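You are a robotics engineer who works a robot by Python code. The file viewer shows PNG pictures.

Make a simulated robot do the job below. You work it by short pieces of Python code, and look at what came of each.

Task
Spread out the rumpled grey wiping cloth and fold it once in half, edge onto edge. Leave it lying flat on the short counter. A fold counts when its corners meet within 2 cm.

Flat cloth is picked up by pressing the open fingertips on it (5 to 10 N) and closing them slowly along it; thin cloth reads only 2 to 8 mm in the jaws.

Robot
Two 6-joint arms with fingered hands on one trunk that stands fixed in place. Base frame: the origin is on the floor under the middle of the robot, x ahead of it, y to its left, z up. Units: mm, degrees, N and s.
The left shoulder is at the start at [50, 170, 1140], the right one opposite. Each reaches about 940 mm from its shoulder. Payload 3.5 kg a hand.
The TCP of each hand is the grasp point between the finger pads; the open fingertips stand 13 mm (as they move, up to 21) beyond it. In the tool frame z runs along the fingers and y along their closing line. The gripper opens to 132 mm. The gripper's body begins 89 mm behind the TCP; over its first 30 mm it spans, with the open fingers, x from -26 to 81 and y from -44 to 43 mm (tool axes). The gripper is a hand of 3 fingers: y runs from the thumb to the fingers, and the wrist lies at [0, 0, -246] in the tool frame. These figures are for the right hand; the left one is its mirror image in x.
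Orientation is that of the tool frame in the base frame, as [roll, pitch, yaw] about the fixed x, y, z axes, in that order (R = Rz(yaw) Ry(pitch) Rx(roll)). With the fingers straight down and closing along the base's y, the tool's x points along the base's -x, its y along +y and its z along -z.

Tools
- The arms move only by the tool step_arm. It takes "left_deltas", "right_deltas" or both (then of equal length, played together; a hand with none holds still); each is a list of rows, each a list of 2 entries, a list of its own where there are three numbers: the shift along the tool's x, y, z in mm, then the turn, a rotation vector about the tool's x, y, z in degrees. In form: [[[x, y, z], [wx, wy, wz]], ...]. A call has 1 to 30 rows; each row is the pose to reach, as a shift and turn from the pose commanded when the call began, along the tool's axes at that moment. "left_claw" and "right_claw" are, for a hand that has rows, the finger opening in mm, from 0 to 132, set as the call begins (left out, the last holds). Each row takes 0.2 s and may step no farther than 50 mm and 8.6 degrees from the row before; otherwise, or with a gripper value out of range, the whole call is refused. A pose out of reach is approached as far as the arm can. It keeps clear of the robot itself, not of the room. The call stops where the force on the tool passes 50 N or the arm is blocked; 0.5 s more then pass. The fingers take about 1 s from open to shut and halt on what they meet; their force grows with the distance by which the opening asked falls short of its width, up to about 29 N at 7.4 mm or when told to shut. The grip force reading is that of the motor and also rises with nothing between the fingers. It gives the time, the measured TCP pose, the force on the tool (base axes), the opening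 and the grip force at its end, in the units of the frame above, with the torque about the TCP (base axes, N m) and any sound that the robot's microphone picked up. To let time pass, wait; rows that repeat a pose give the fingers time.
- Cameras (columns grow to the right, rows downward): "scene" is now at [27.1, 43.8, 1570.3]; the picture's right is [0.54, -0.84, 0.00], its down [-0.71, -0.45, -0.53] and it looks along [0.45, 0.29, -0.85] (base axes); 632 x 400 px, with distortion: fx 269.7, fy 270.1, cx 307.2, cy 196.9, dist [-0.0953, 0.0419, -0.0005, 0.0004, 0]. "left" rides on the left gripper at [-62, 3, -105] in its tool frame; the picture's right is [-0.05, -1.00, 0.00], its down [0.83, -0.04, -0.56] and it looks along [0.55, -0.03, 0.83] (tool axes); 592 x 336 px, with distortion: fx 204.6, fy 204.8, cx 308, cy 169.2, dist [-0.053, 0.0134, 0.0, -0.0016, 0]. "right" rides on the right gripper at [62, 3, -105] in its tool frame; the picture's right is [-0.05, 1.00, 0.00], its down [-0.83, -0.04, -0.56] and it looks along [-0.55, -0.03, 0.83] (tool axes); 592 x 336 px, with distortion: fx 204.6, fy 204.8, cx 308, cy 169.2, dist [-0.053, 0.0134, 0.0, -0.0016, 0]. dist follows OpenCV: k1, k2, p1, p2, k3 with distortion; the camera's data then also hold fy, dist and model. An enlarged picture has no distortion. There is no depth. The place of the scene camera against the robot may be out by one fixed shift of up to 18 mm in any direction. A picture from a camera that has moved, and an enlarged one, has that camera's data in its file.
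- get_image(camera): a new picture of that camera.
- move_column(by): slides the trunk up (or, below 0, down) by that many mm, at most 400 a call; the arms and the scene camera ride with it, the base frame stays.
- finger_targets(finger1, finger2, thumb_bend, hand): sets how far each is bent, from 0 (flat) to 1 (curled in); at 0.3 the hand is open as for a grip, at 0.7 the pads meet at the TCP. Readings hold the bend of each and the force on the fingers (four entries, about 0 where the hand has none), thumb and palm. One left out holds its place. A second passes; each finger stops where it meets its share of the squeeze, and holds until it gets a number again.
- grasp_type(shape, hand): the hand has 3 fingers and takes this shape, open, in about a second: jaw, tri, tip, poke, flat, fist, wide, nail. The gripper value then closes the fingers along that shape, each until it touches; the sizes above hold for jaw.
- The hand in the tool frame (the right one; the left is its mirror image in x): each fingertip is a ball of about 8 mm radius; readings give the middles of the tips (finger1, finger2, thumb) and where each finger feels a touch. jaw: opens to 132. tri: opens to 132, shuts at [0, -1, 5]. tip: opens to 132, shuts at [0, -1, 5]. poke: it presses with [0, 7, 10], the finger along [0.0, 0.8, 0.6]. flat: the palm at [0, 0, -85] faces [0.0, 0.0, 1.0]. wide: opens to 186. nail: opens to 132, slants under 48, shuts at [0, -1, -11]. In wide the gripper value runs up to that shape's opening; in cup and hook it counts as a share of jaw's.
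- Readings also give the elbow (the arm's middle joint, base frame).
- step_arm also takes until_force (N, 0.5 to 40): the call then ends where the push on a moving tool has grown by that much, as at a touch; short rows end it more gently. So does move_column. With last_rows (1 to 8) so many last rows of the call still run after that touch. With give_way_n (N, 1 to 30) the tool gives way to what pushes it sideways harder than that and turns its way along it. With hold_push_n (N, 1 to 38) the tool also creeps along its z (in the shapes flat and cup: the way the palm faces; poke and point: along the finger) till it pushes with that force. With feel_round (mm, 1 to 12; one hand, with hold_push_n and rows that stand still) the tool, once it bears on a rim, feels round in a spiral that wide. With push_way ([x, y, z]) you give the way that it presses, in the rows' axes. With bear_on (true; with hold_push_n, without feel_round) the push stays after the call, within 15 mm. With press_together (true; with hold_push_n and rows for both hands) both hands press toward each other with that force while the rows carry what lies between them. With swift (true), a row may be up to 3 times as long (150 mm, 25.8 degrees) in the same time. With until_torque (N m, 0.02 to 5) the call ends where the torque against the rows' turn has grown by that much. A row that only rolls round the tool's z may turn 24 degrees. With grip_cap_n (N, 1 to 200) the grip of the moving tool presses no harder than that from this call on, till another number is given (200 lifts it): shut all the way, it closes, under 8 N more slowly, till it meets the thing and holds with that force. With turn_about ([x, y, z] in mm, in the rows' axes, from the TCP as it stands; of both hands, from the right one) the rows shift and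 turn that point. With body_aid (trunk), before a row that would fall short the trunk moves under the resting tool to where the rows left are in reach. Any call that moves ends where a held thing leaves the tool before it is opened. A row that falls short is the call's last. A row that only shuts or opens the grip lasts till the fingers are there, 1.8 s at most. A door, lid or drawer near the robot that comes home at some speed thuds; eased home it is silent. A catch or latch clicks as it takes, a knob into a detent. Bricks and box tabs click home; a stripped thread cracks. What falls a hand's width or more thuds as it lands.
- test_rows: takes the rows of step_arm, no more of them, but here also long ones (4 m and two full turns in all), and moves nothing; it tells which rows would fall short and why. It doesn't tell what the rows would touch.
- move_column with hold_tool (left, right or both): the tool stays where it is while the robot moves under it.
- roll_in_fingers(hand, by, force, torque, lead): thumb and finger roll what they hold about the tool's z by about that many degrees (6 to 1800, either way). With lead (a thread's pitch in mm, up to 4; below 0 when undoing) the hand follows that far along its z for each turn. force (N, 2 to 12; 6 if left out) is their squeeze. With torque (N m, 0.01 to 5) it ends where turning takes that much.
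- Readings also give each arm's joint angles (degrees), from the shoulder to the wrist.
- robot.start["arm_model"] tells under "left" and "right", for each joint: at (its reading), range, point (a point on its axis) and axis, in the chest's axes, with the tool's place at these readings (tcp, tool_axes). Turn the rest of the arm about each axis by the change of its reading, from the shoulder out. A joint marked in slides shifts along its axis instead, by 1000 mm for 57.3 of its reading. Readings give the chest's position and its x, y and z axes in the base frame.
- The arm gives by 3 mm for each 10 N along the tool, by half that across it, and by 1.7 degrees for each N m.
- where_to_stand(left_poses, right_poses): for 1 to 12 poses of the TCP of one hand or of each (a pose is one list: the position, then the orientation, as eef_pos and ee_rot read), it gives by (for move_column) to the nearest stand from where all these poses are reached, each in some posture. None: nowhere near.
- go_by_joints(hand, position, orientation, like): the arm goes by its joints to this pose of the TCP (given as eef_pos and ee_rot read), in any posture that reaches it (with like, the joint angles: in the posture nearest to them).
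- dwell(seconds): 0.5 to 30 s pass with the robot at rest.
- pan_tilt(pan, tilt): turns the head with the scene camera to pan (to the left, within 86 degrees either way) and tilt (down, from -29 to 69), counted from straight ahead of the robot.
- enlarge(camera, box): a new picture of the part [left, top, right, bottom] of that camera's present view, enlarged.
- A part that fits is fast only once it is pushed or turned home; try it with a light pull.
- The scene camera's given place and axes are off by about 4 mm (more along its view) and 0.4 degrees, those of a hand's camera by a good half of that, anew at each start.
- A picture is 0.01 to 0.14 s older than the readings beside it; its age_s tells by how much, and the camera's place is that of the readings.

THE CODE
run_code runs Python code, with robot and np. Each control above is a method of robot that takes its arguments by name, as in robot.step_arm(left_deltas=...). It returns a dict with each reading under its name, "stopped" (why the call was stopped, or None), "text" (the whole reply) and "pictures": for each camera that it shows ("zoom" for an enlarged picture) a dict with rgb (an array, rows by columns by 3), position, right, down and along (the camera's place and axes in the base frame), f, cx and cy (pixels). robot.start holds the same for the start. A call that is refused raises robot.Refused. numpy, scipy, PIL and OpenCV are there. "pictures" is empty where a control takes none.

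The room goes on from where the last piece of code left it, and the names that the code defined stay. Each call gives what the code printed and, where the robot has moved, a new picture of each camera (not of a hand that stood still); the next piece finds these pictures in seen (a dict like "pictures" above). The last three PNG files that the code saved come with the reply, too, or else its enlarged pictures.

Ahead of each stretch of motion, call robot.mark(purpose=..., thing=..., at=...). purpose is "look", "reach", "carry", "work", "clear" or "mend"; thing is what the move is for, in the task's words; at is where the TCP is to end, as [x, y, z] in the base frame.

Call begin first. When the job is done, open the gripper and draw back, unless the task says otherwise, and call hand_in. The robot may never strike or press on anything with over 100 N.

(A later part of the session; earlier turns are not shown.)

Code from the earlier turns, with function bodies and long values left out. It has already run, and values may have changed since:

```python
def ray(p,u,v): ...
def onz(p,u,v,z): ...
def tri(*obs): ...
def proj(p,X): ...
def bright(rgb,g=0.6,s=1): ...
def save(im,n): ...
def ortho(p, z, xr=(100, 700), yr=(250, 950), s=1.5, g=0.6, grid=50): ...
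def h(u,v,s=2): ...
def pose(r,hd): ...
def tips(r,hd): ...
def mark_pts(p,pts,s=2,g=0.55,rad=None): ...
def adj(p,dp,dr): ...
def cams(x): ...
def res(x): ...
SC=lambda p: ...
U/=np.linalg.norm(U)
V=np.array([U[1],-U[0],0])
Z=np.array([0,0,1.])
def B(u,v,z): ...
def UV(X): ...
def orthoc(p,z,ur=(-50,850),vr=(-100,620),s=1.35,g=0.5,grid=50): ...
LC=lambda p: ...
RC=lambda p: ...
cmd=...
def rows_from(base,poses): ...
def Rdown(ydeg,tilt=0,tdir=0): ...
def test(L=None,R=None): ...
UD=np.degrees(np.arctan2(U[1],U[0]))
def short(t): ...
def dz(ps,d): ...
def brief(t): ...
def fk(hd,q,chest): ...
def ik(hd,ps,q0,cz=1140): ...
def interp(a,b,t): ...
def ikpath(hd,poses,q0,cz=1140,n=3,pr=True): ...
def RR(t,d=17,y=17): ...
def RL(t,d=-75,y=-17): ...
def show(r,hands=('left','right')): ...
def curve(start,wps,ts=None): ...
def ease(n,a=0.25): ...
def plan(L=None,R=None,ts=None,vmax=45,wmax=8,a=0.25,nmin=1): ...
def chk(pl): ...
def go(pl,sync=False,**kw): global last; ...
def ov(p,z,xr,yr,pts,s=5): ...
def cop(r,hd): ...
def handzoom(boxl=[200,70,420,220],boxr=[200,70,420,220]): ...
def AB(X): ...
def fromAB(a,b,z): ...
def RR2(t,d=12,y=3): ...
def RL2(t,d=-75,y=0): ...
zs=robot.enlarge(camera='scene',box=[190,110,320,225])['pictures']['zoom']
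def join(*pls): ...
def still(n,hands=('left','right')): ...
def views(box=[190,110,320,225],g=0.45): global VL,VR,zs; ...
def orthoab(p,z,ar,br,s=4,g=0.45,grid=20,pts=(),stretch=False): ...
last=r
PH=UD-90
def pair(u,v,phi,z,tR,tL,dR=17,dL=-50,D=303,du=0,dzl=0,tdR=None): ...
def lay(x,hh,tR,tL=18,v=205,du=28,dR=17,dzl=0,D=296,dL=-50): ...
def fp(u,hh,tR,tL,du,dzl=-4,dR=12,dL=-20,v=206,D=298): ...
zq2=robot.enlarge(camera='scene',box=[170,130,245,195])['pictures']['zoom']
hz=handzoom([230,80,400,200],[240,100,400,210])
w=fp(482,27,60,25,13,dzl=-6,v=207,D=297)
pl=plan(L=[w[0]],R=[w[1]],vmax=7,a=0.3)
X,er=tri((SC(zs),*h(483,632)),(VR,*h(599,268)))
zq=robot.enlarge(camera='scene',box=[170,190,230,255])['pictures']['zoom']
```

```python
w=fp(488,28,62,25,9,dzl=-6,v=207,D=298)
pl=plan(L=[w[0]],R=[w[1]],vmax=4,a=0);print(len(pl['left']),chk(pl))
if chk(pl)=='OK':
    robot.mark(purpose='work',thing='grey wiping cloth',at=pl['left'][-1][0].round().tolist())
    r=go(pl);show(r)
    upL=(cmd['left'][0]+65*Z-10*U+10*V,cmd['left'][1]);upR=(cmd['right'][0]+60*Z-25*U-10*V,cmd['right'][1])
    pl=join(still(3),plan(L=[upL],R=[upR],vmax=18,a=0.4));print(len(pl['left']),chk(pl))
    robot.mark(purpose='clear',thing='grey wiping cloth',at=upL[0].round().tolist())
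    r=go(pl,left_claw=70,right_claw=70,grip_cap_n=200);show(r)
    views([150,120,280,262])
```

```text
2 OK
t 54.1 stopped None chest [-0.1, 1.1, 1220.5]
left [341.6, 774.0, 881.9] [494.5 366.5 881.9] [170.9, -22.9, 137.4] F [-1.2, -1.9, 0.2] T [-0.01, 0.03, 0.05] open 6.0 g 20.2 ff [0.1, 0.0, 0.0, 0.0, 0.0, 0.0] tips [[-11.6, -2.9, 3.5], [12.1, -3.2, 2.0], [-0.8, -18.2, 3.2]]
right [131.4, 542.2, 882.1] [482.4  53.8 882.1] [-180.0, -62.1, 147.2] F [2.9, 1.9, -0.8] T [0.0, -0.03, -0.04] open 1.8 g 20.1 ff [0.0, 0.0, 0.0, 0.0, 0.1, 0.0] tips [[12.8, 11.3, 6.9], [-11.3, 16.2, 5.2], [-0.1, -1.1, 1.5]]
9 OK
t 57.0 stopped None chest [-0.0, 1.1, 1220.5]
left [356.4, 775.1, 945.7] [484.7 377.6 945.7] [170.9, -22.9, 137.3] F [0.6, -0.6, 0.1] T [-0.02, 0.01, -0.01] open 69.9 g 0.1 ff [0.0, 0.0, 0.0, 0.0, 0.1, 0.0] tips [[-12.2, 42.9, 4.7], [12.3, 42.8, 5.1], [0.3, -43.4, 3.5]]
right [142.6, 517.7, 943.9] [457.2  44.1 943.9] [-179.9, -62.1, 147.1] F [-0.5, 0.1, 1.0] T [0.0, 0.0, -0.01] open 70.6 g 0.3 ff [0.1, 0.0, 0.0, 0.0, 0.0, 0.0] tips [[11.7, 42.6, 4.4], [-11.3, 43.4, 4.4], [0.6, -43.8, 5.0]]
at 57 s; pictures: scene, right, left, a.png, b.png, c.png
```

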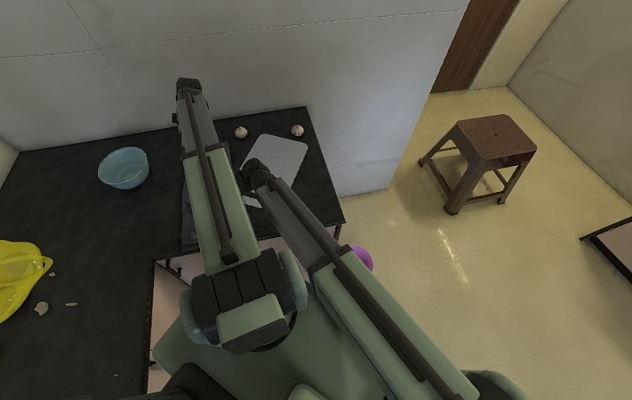

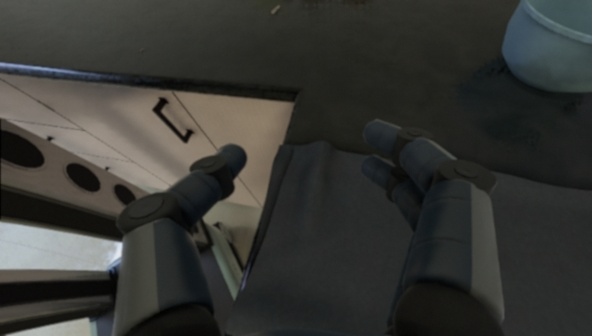

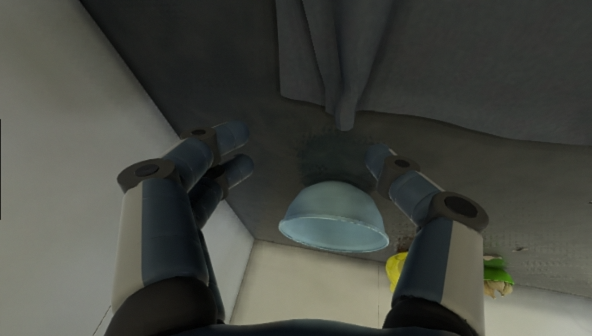

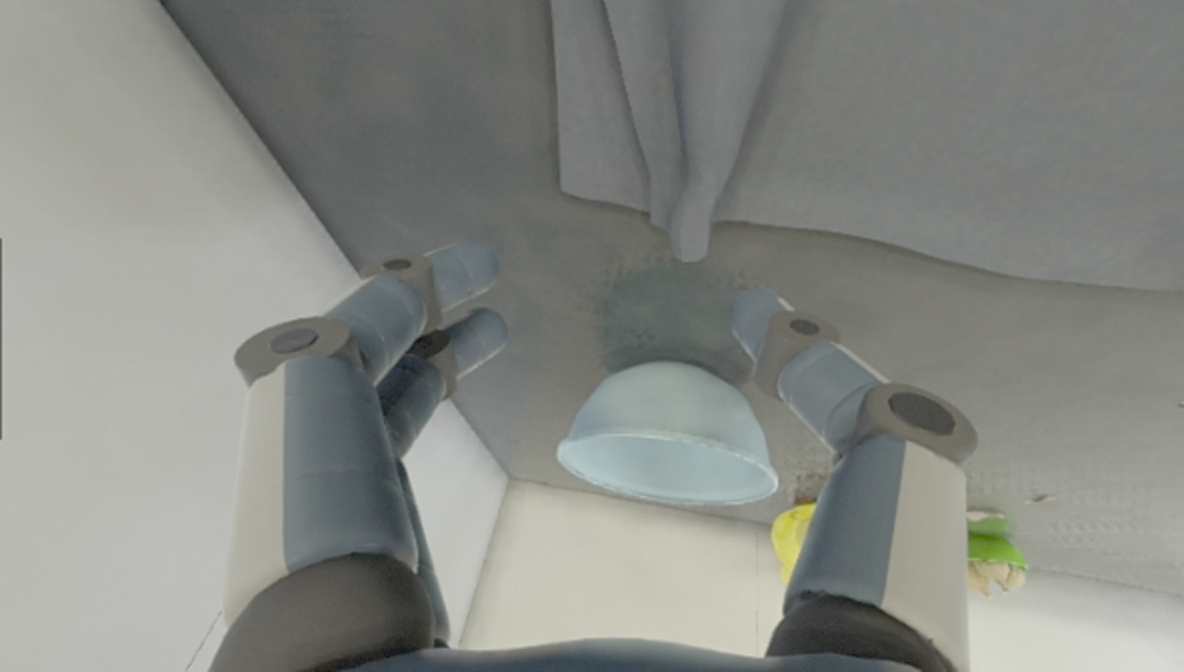

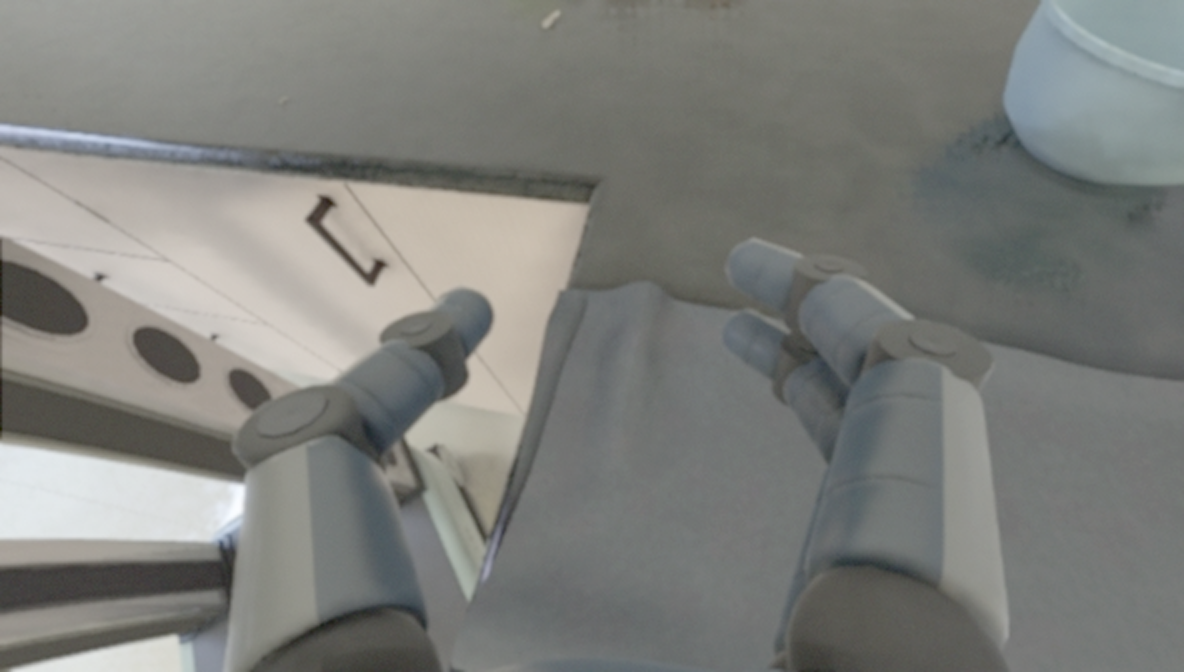

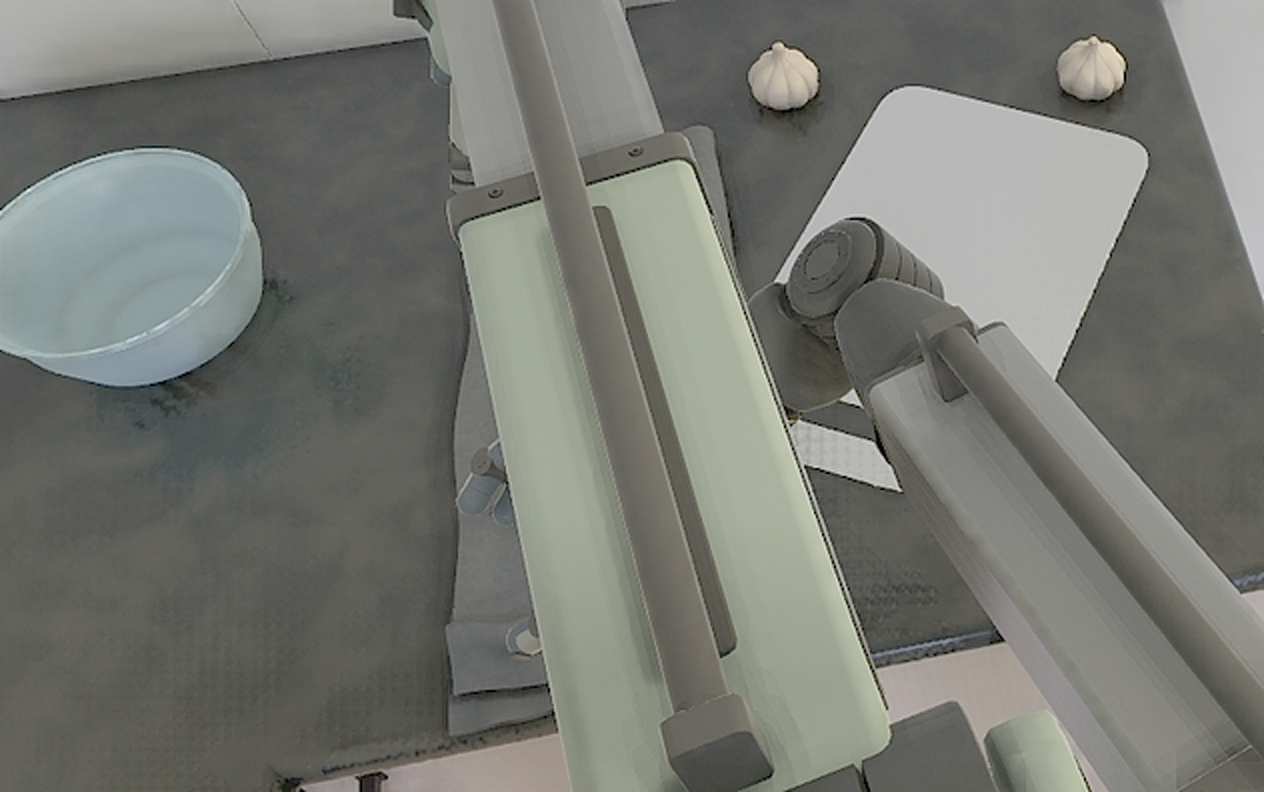

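```python
zl_=robot.enlarge(camera='left',box=[250,40,400,150])['pictures']['zoom']
zr_=robot.enlarge(camera='right',box=[250,120,370,200])['pictures']['zoom']
zq=robot.enlarge(camera='scene',box=[165,215,215,258])['pictures']['zoom']
save(bright(zl_['rgb'],0.4,2),'a.png');save(bright(zr_['rgb'],0.4,2),'b.png');save(bright(zq['rgb'],0.4,2),'c.png')
```

```text
at 57 s; pictures: a.png, b.png, c.png
```

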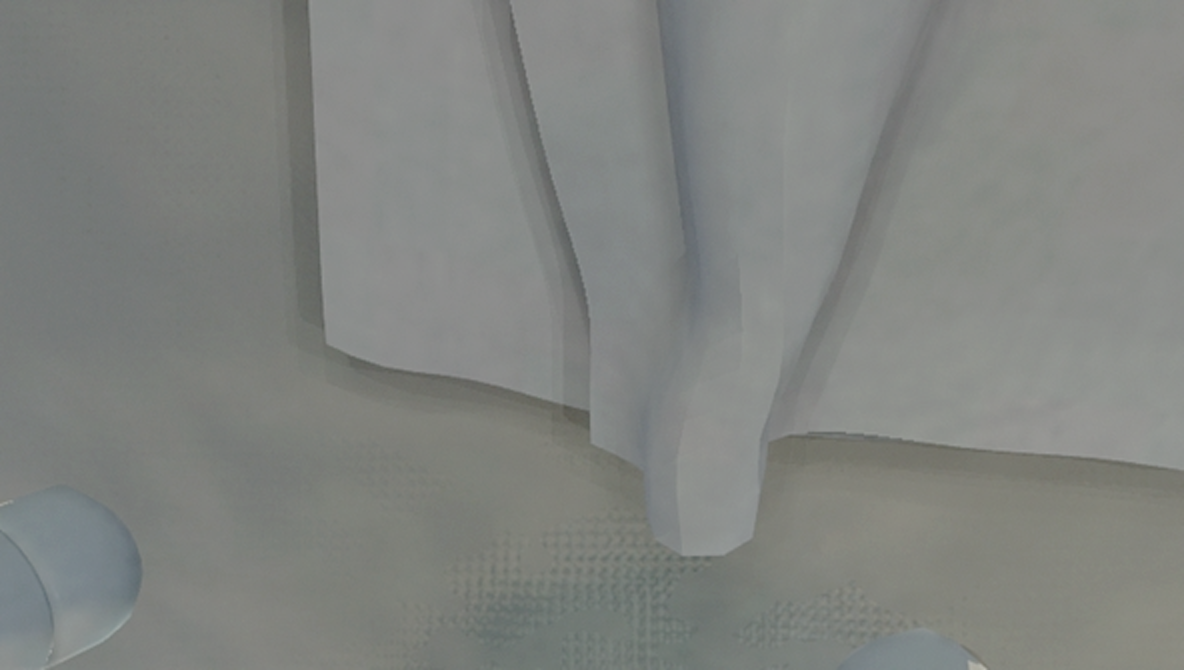

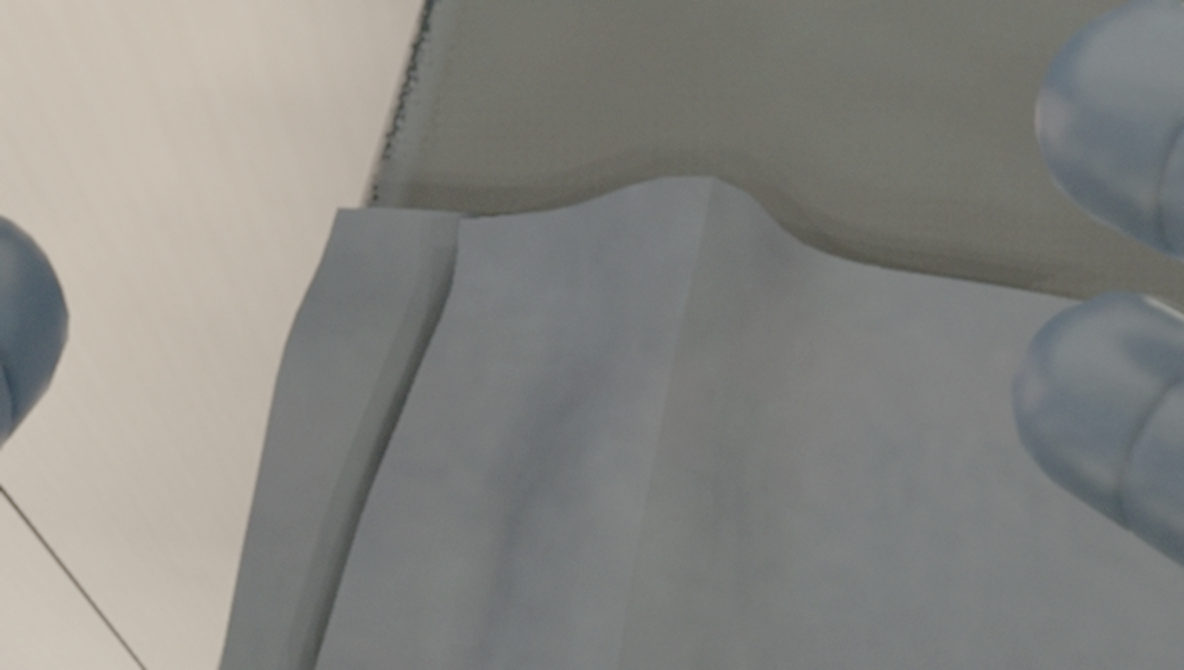

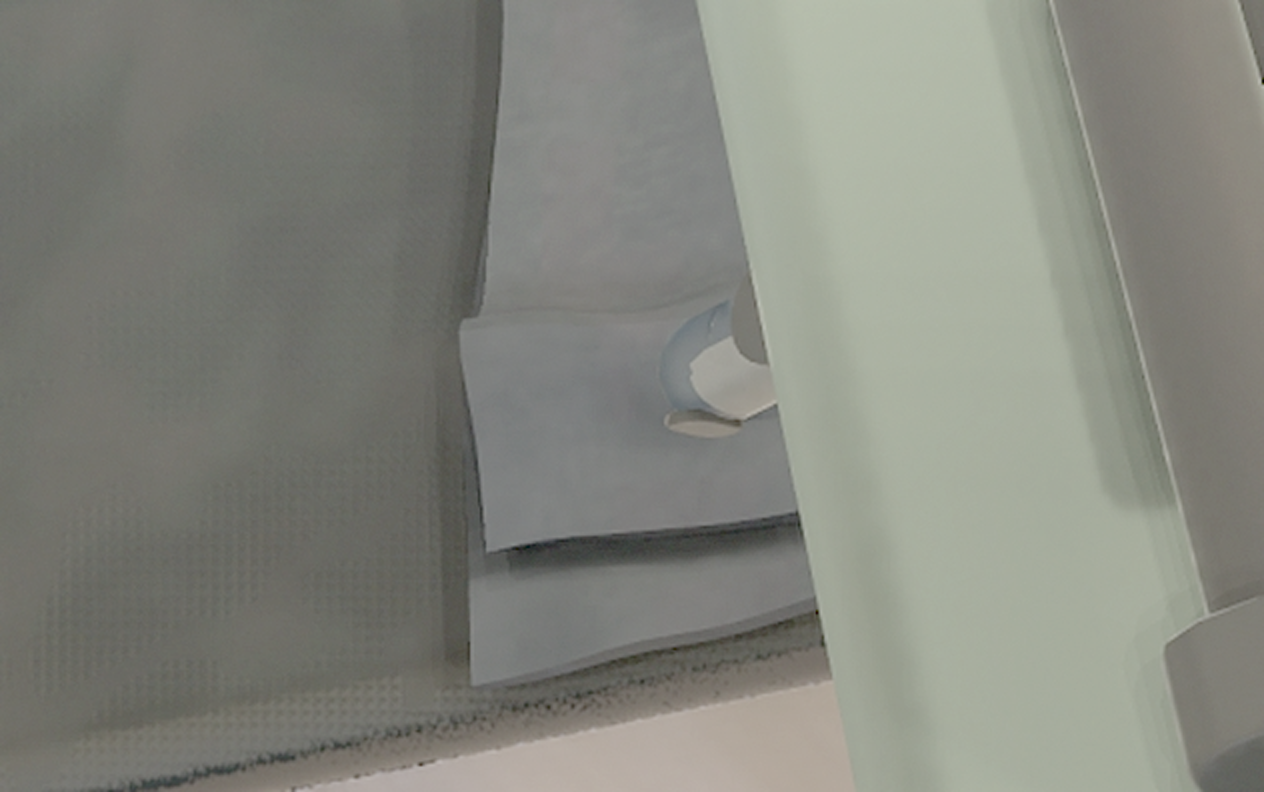

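```python
def T2(a,b):
    X,er=tri(a,b);return UV(X),er
print('bottom front',T2((SC(zq),*h(472,686)),(zr_,*h(338,209))))
print('top front',T2((SC(zq),*h(487,551)),(zr_,*h(461,219))))
print('hump top',T2((SC(zq),*h(461,322)),(zr_,*h(705,178))))
print('hump inner foot',UV(onz(zr_,*h(850,260),857)))
print('top front side',[UV(onz(VR,*h(*q),858)) for q in[(585,292),(560,370),(520,490),(487,575),(452,660)]])
print('bottom front side',[UV(onz(VR,*h(*q),853)) for q in[(560,291),(540,360),(515,465),(490,545)]])
print('bottom back',UV(onz(zl_,*h(326,345),853)),[UV(onz(VL,*h(*q),853)) for q in[(551,0),(556,100)]])
for z in(856,860):print('top back',z,UV(onz(zl_,*h(591,443),z)),UV(onz(zl_,*h(589,310),z)),UV(onz(zl_,*h(511,0),z)),UV(onz(VL,*h(603,0),z)))
print('ridge inner foot',UV(onz(zl_,*h(790,436),857)),UV(onz(zl_,*h(930,0),857)),UV(onz(VL,*h(788,0),857)))
print('ridge outer foot',UV(onz(zl_,*h(645,470),857)),UV(onz(zl_,*h(683,245),857)),UV(onz(zl_,*h(658,0),857)))
for z in(880,885,890):print('ridge top',z,UV(onz(zl_,*h(705,555),z)))
print('top edge',[UV(onz(VL,*h(*q),857)) for q in[(830,234),(920,255),(1020,276),(1180,291)]])
save(orthoc(VL,855,ur=(380,560),vr=(250,460),s=4,g=0.4,grid=20),'a.png')
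save(orthoc(VR,856,ur=(330,560),vr=(-40,160),s=4,g=0.4,grid=20),'b.png')
```

```text
bottom front (array([524.8,  -5.7, 851.3]), [1.1, 1.1])
top front (array([519. ,  14.4, 861. ]), [0.9, 0.9])
hump top (array([515.4,  47.5, 882.4]), [1.4, 1.4])
hump inner foot [521.8  65.7 857. ]
top front side [array([519.9,  11.1, 858. ]), array([471.1,   8.8, 858. ]), array([411.4,   5.2, 858. ]), array([376.4,   1.1, 858. ]), array([345.9,  -3.2, 858. ])]
bottom front side [array([521.7,  -4.8, 853. ]), array([477.1,  -4.6, 853. ]), array([422.3,  -1.8, 853. ]), array([387.3,  -2.8, 853. ])]
bottom back [512.7 417.8 853. ] [array([435.1, 414.3, 853. ]), array([468.8, 416.1, 853. ])]
top back 856 [523.6 372.3 856. ] [498.4 374.8 856. ] [456.6 388.1 856. ] [433.2 395.8 856. ]
top back 860 [520.2 372.1 860. ] [495.6 374.6 860. ] [454.8 387.6 860. ] [432.  395.1 860. ]
ridge inner foot [516.3 340.5 857. ] [451.9 338.8 857. ] [428.6 338.  857. ]
ridge outer foot [527.1 362.6 857. ] [485.6 362.4 857. ] [454.6 370.1 857. ]
ridge top 880 [522.1 351.7 880. ]
ridge top 885 [517.1 352.2 885. ]
ridge top 890 [512.2 352.7 890. ]
top edge [array([514.6, 288.4, 857. ]), array([519.5, 243.3, 857. ]), array([523.5, 192.4, 857. ]), array([519.7, 123.2, 857. ])]
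at 57 s; pictures: a.png, b.png
```

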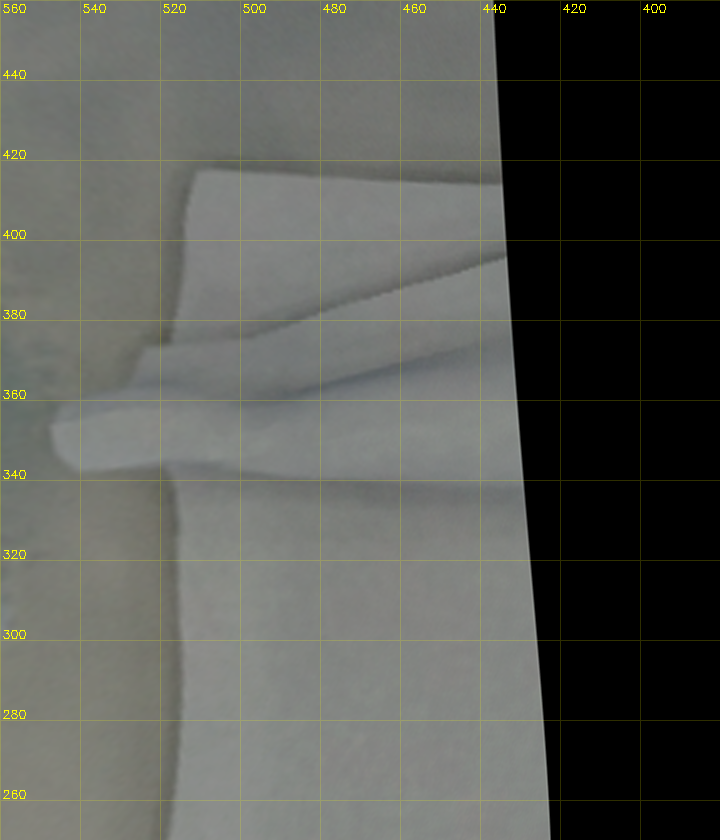

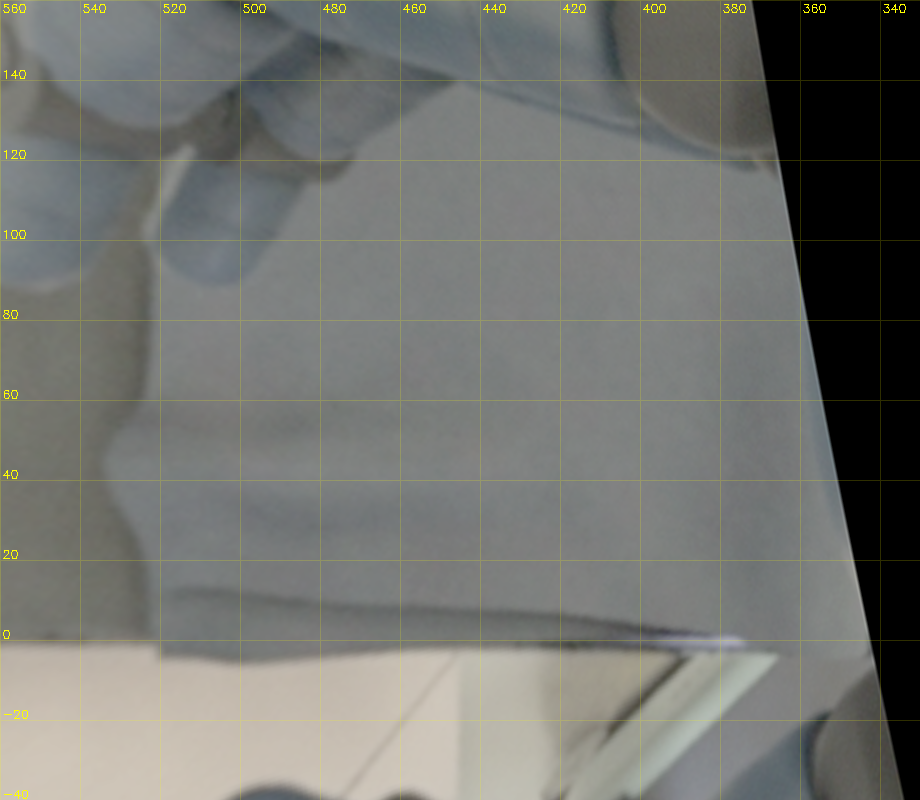

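```python
Rm=Rdown(PH,0.6,PH)
cmd['left']=pose(last,'left')
pl=plan(L=[(B(496,345,905),Rdown(PH,5,UD)),(B(496,337,875),Rm)],ts=[0,0.6,1],vmax=16,wmax=6,a=0.25);print(len(pl['left']),chk(pl))
robot.mark(purpose='mend',thing='grey wiping cloth',at=B(496,337,870).round().tolist())
r=go(pl,left_claw=48);show(r,['left'])
r=go(still(6,['left']),sync=True,hold_push_n=4);show(r,['left']);print(cop(r,'left'),r['left_bend'])
zl_=robot.enlarge(camera='left',box=[170,40,430,220])['pictures']['zoom'];save(bright(zl_['rgb'],0.4,2),'a.png')
```

```text
8 OK
t 59.2 stopped None chest [-0.1, 1.2, 1220.5]
left [319.8, 753.9, 877.2] [496.  336.9 877.2] [179.4, -0.2, 135.8] F [0.3, 0.2, 0.7] T [-0.01, 0.02, 0.02] open 47.1 g 0.0 ff [0.1, 0.1, 0.0, 0.0, 0.0, 0.1] tips [[-12.2, 31.6, 6.4], [11.3, 32.0, 6.4], [-0.2, -32.7, 4.6]]
t 60.5 stopped None chest [-0.3, 0.9, 1220.6]
left [319.0, 754.1, 869.6] [496.7 336.4 869.6] [179.3, -0.2, 135.8] F [0.0, 0.2, 2.3] T [0.05, -0.04, -0.03] open 47.1 g 0.1 ff [0.1, 0.0, 0.1, 0.0, 0.0, 0.1] tips [[-12.2, 31.6, 6.4], [11.5, 32.7, 5.0], [-0.2, -32.7, 4.6]]
[ 3. 28.  0.] [0.55, 0.55, 0.56]
at 61 s; pictures: scene, left, a.png
```

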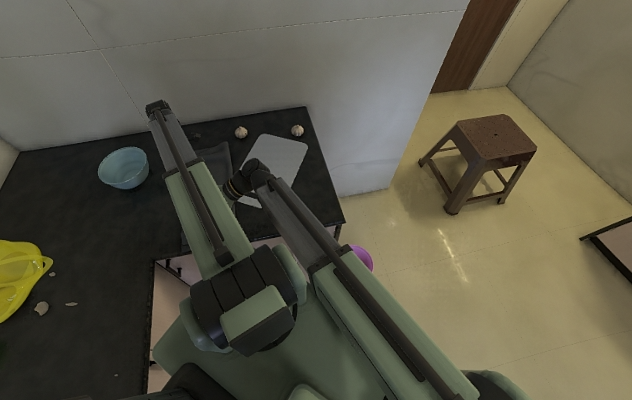

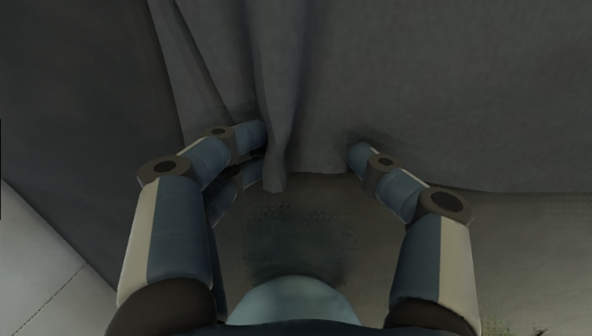

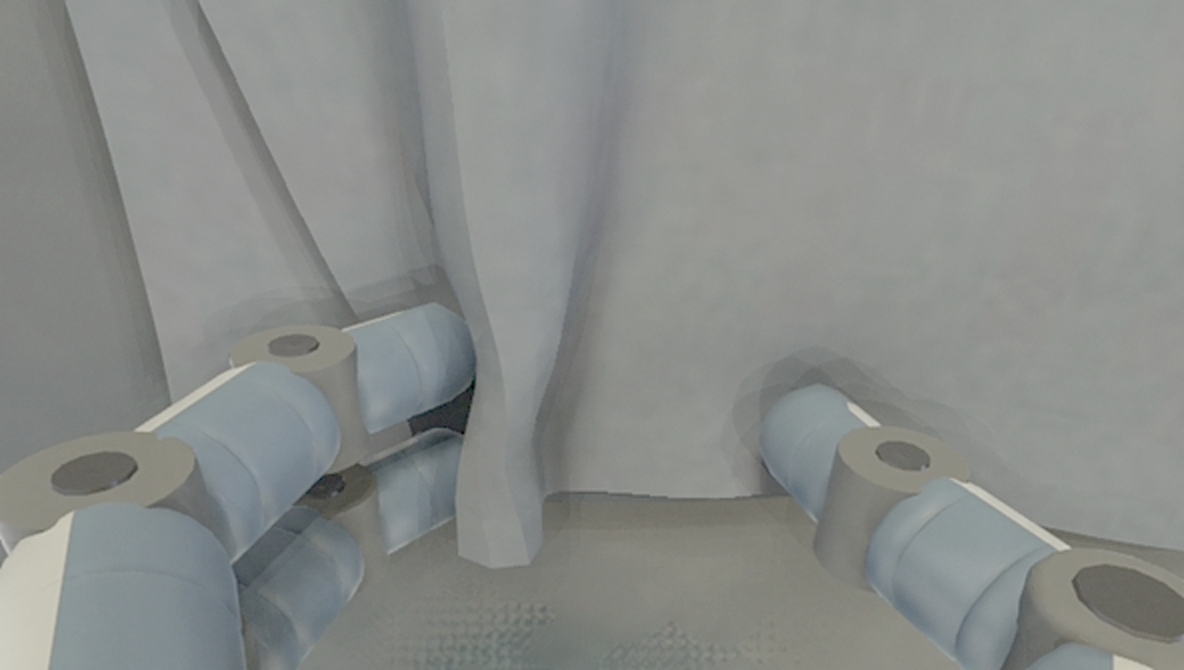

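```python
tl=(cmd['left'][0]-0.8*Z,Rdown(PH,1.7,PH))
r=go({'left':[tl]*4},sync=True,hold_push_n=5);show(r,['left']);c_=cop(r,'left');print(c_)
if r['left_wrist_force'][2]>3.3 and c_[1]<18:
    robot.mark(purpose='mend',thing='grey wiping cloth',at=r['left_eef_pos'])
    r=robot.finger_targets(finger1=0.31,finger2=0.31,hand='left');last=r;show(r,['left']);print(cop(r,'left'))
zl_=robot.enlarge(camera='left',box=[100,30,430,220])['pictures']['zoom'];save(bright(zl_['rgb'],0.4,2),'a.png')
zq=robot.enlarge(camera='scene',box=[165,125,245,190])['pictures']['zoom'];save(bright(zq['rgb'],0.4,2),'b.png')
```

```text
t 61.5 stopped None chest [-0.3, 0.8, 1220.6]
left [319.5, 753.2, 869.2] [495.8 336.2 869.2] [178.5, 0.2, 135.7] F [0.3, 1.2, 5.2] T [-0.05, 0.03, -0.01] open 49.3 g 0.0 ff [0.0, 0.0, 0.0, 0.0, 0.0, 0.0] tips [[-11.9, 32.6, 4.7], [11.5, 32.7, 5.0], [-0.2, -32.7, 4.6]]
[ -3. -11.  -0.]
t 62.9 stopped None chest [-0.4, 0.7, 1220.5]
left [319.1, 752.7, 869.2] [495.7 335.5 869.2] [178.5, 0.2, 135.7] F [-0.7, -0.8, 4.6] T [-0.07, 0.04, 0.01] open 85.5 g 0.0 ff [0.0, 0.1, 0.1, 0.1, 0.0, 0.0] tips [[-11.8, 66.8, 5.9], [12.5, 68.7, 5.9], [-0.2, -32.7, 4.6]]
[ -4. -17.  -0.]
at 63 s; pictures: scene, left, a.png, b.png
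```

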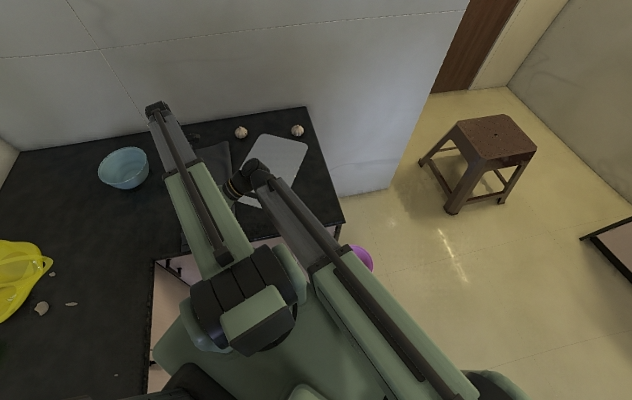

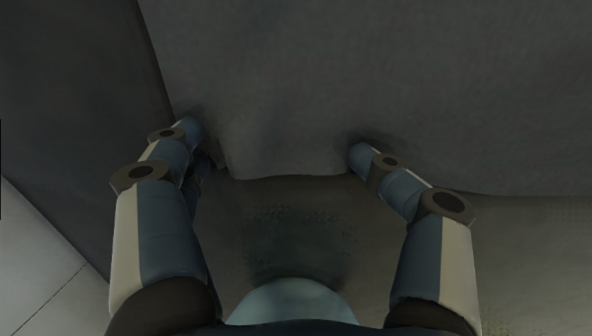

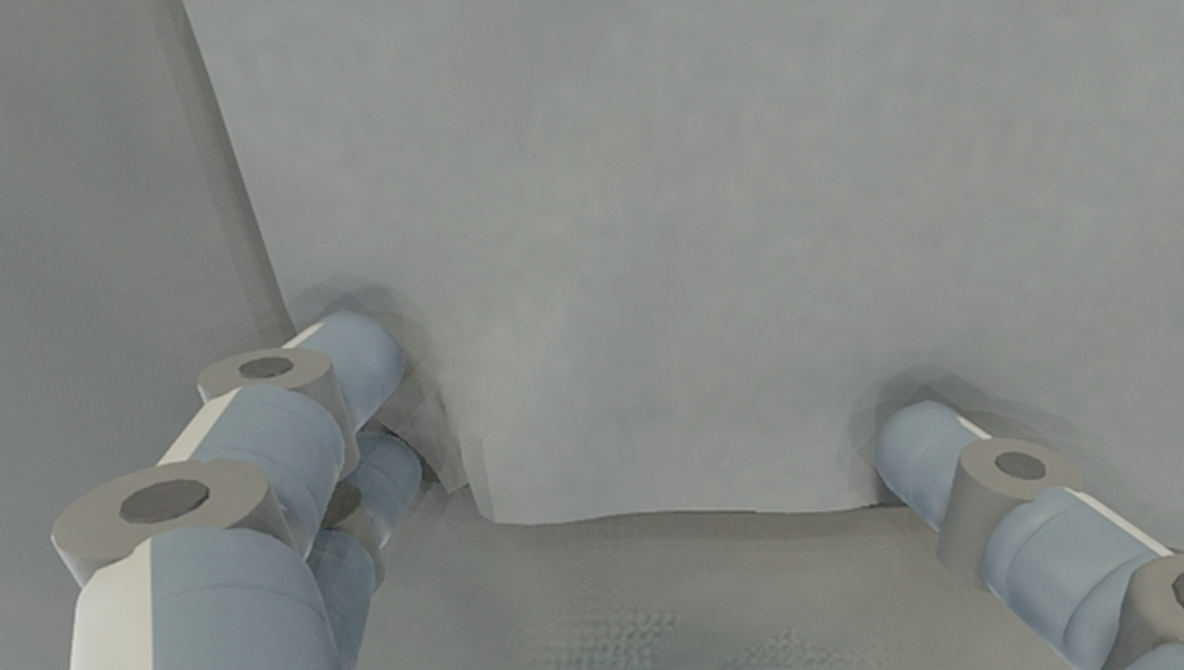

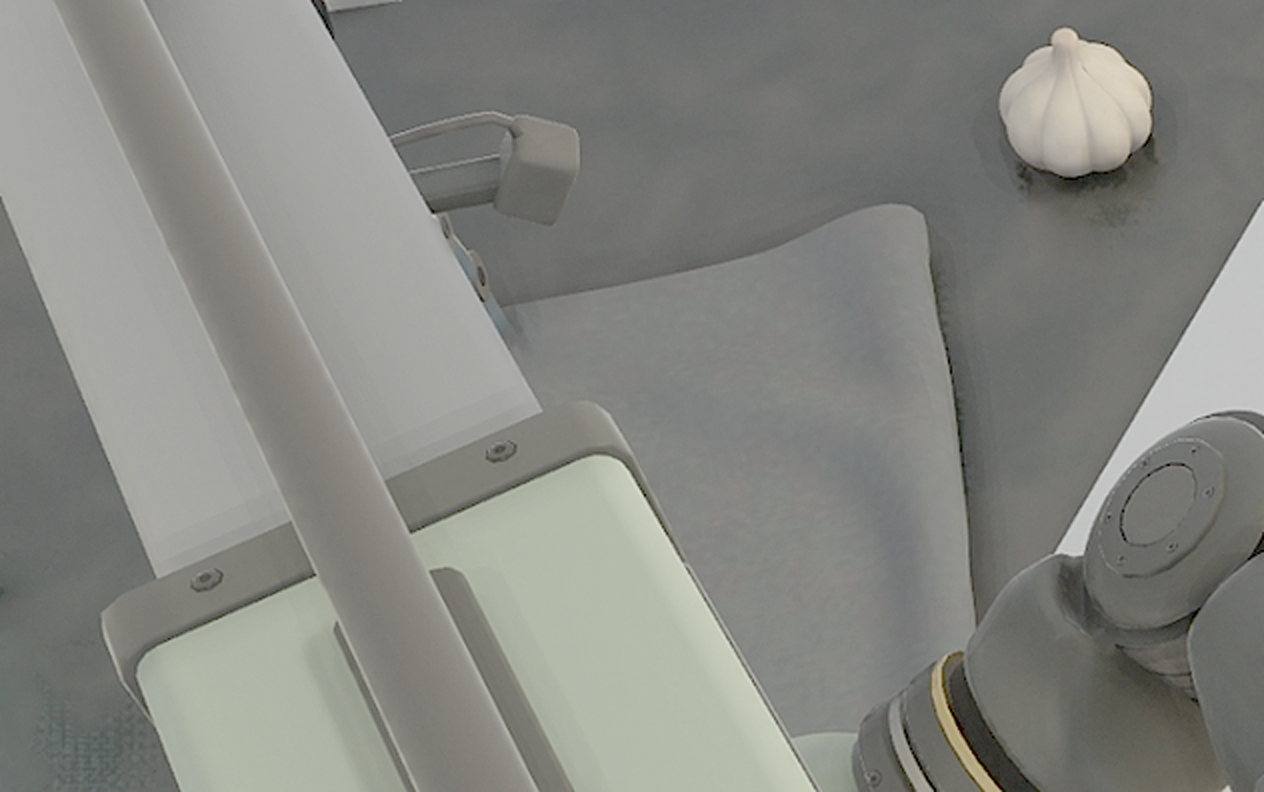

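```python
r=robot.enlarge(camera='left',box=[175,125,275,195]);zl_=r['pictures']['zoom'];save(bright(zl_['rgb'],0.35,2),'a.png')
VL=robot.get_image(camera='left')['pictures']['left']
save(orthoc(VL,857,ur=(420,560),vr=(290,450),s=6,g=0.4,grid=20),'b.png')
print(r.get('left_fingertips'))
```

```text
None
at 63 s; pictures: a.png, b.png
```

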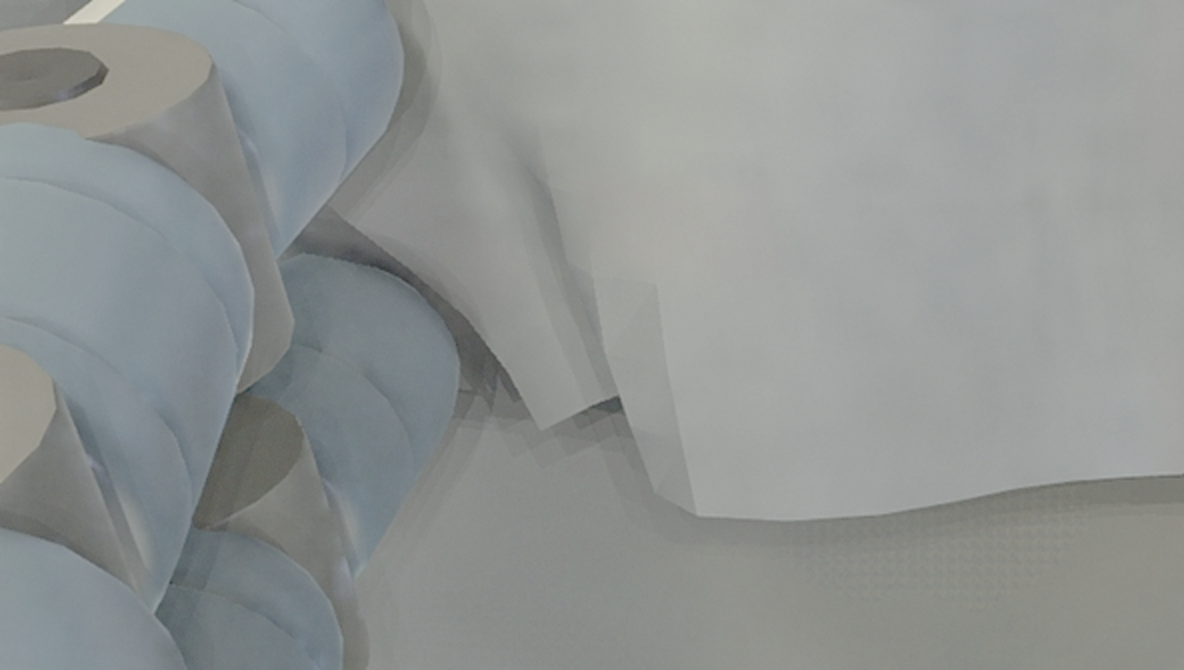

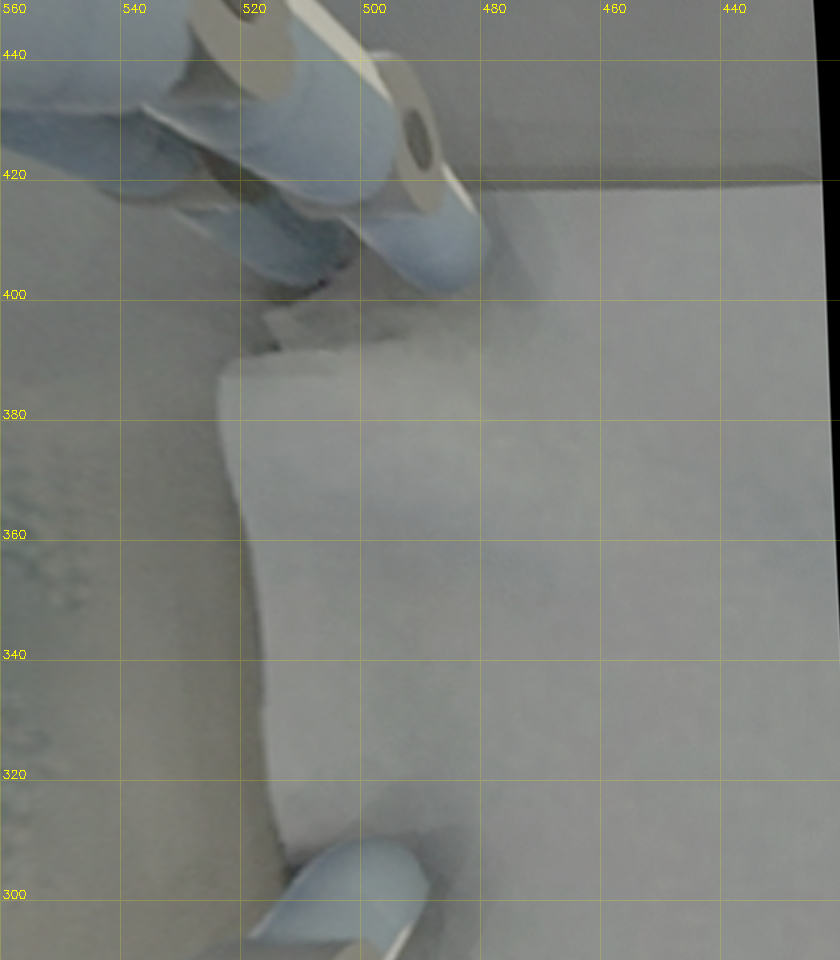

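```python
cmd['left']=pose(last,'left')
up=(cmd['left'][0]+38*Z+8*V+4*U,cmd['left'][1])
robot.mark(purpose='clear',thing='grey wiping cloth',at=up[0].round().tolist())
r=go(plan(L=[up],vmax=16,a=0.4));show(r,['left'])
zl_=robot.enlarge(camera='left',box=[185,85,345,190])['pictures']['zoom'];save(bright(zl_['rgb'],0.35,2),'a.png')
VL=robot.get_image(camera='left')['pictures']['left']
save(orthoc(VL,857,ur=(420,560),vr=(290,450),s=6,g=0.4,grid=20),'b.png')
```

```text
t 64.2 stopped stopped in row 4 (left hand): the held thing left the tool; the commanded pose is now the measured one chest [-0.1, 1.2, 1220.5]
left [322.1, 758.7, 886.1] [497.8 341.9 886.1] [178.6, 0.2, 135.8] F [-0.1, 0.7, 0.2] T [-0.03, 0.01, 0.02] open 91.4 g 0.0 ff [0.1, 0.0, 0.0, 0.0, 0.0, 0.1] tips [[-12.0, 72.6, 5.9], [11.9, 72.0, 4.6], [0.6, -34.0, 3.8]]
at 64 s; pictures: scene, left, a.png, b.png
```

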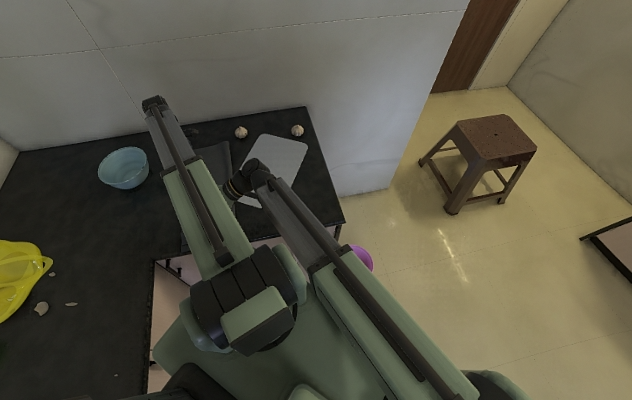

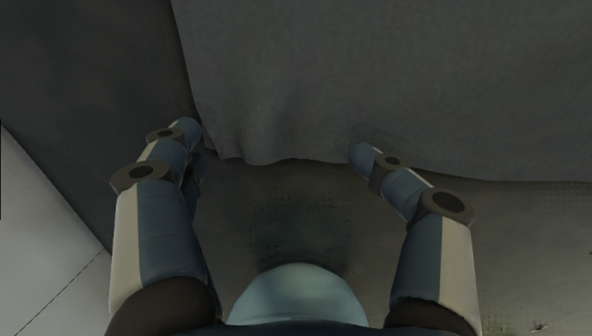

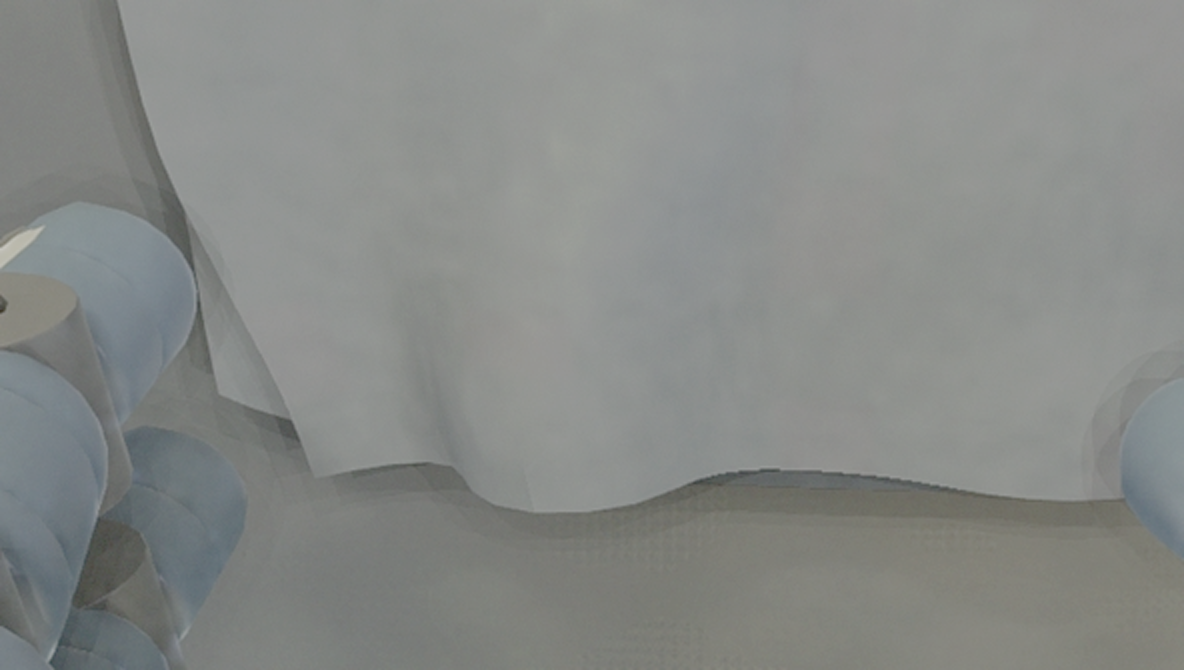

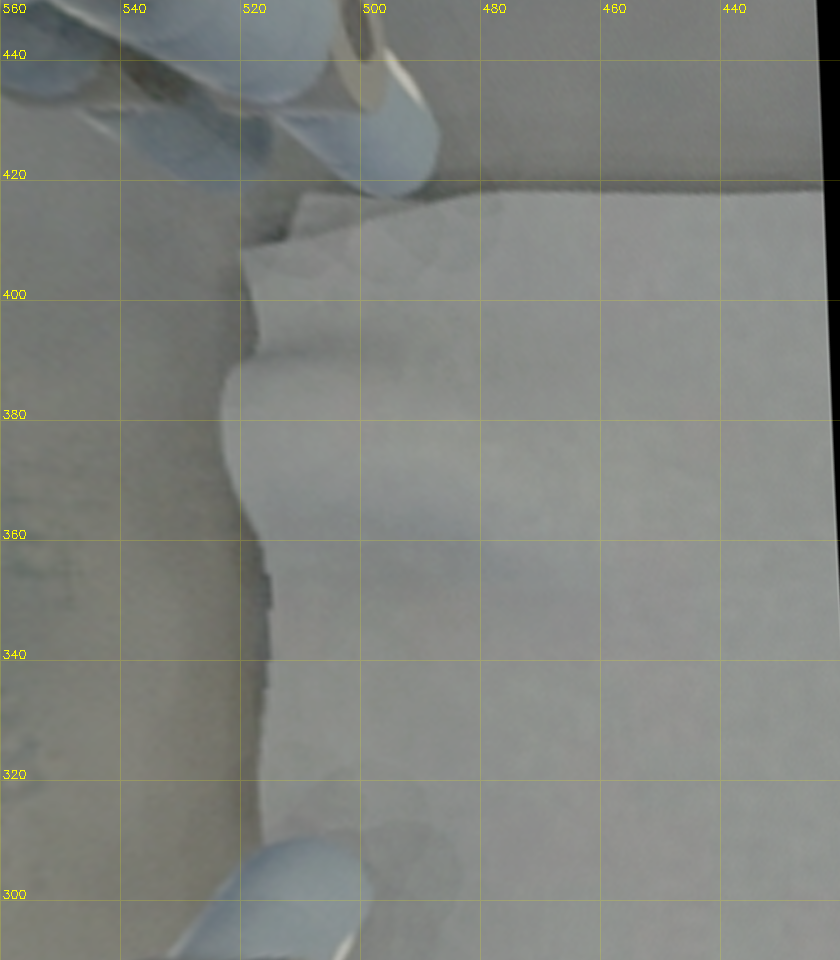

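```python
cmd['left']=pose(last,'left')
Rm=Rdown(PH,1.3,PH)
pl=plan(L=[(B(494,340,884),Rm),(B(494,339.5,873),Rm)],vmax=6,a=0,nmin=4);print(len(pl['left']),chk(pl))
robot.mark(purpose='mend',thing='grey wiping cloth',at=B(494,340,869).round().tolist())
r=go(pl,left_claw=92);show(r,['left'])
r=go(still(6,['left']),sync=True,hold_push_n=5);show(r,['left']);c_=cop(r,'left');print(c_,r['left_bend'])
zl_=robot.enlarge(camera='left',box=[150,85,345,200])['pictures']['zoom'];save(bright(zl_['rgb'],0.35,2),'a.png')
```

```text
5 OK
t 65.7 stopped None chest [-0.1, 1.1, 1220.5]
left [323.6, 753.8, 873.2] [493.2 339.5 873.2] [178.6, 0.2, 135.8] F [-0.1, 1.1, 0.8] T [-0.01, -0.02, -0.02] open 90.1 g 0.0 ff [0.0, 0.0, 0.0, 0.0, 0.1, 0.1] tips [[-12.2, 53.5, 4.3], [11.9, 53.2, 5.2], [0.1, -54.7, 3.9]]
t 67.0 stopped None chest [-0.3, 0.8, 1220.6]
left [323.3, 753.8, 869.0] [493.5 339.2 869. ] [178.6, 0.1, 135.8] F [-0.7, 0.3, 3.7] T [-0.1, 0.05, 0.01] open 90.1 g 0.1 ff [0.1, 0.0, 0.0, 0.0, 0.0, 0.0] tips [[-12.2, 53.5, 4.3], [11.9, 53.2, 5.2], [0.1, -54.7, 3.9]]
[ -9. -29.  -1.] [0.42, 0.42, 0.43]
at 67 s; pictures: scene, left, a.png
```

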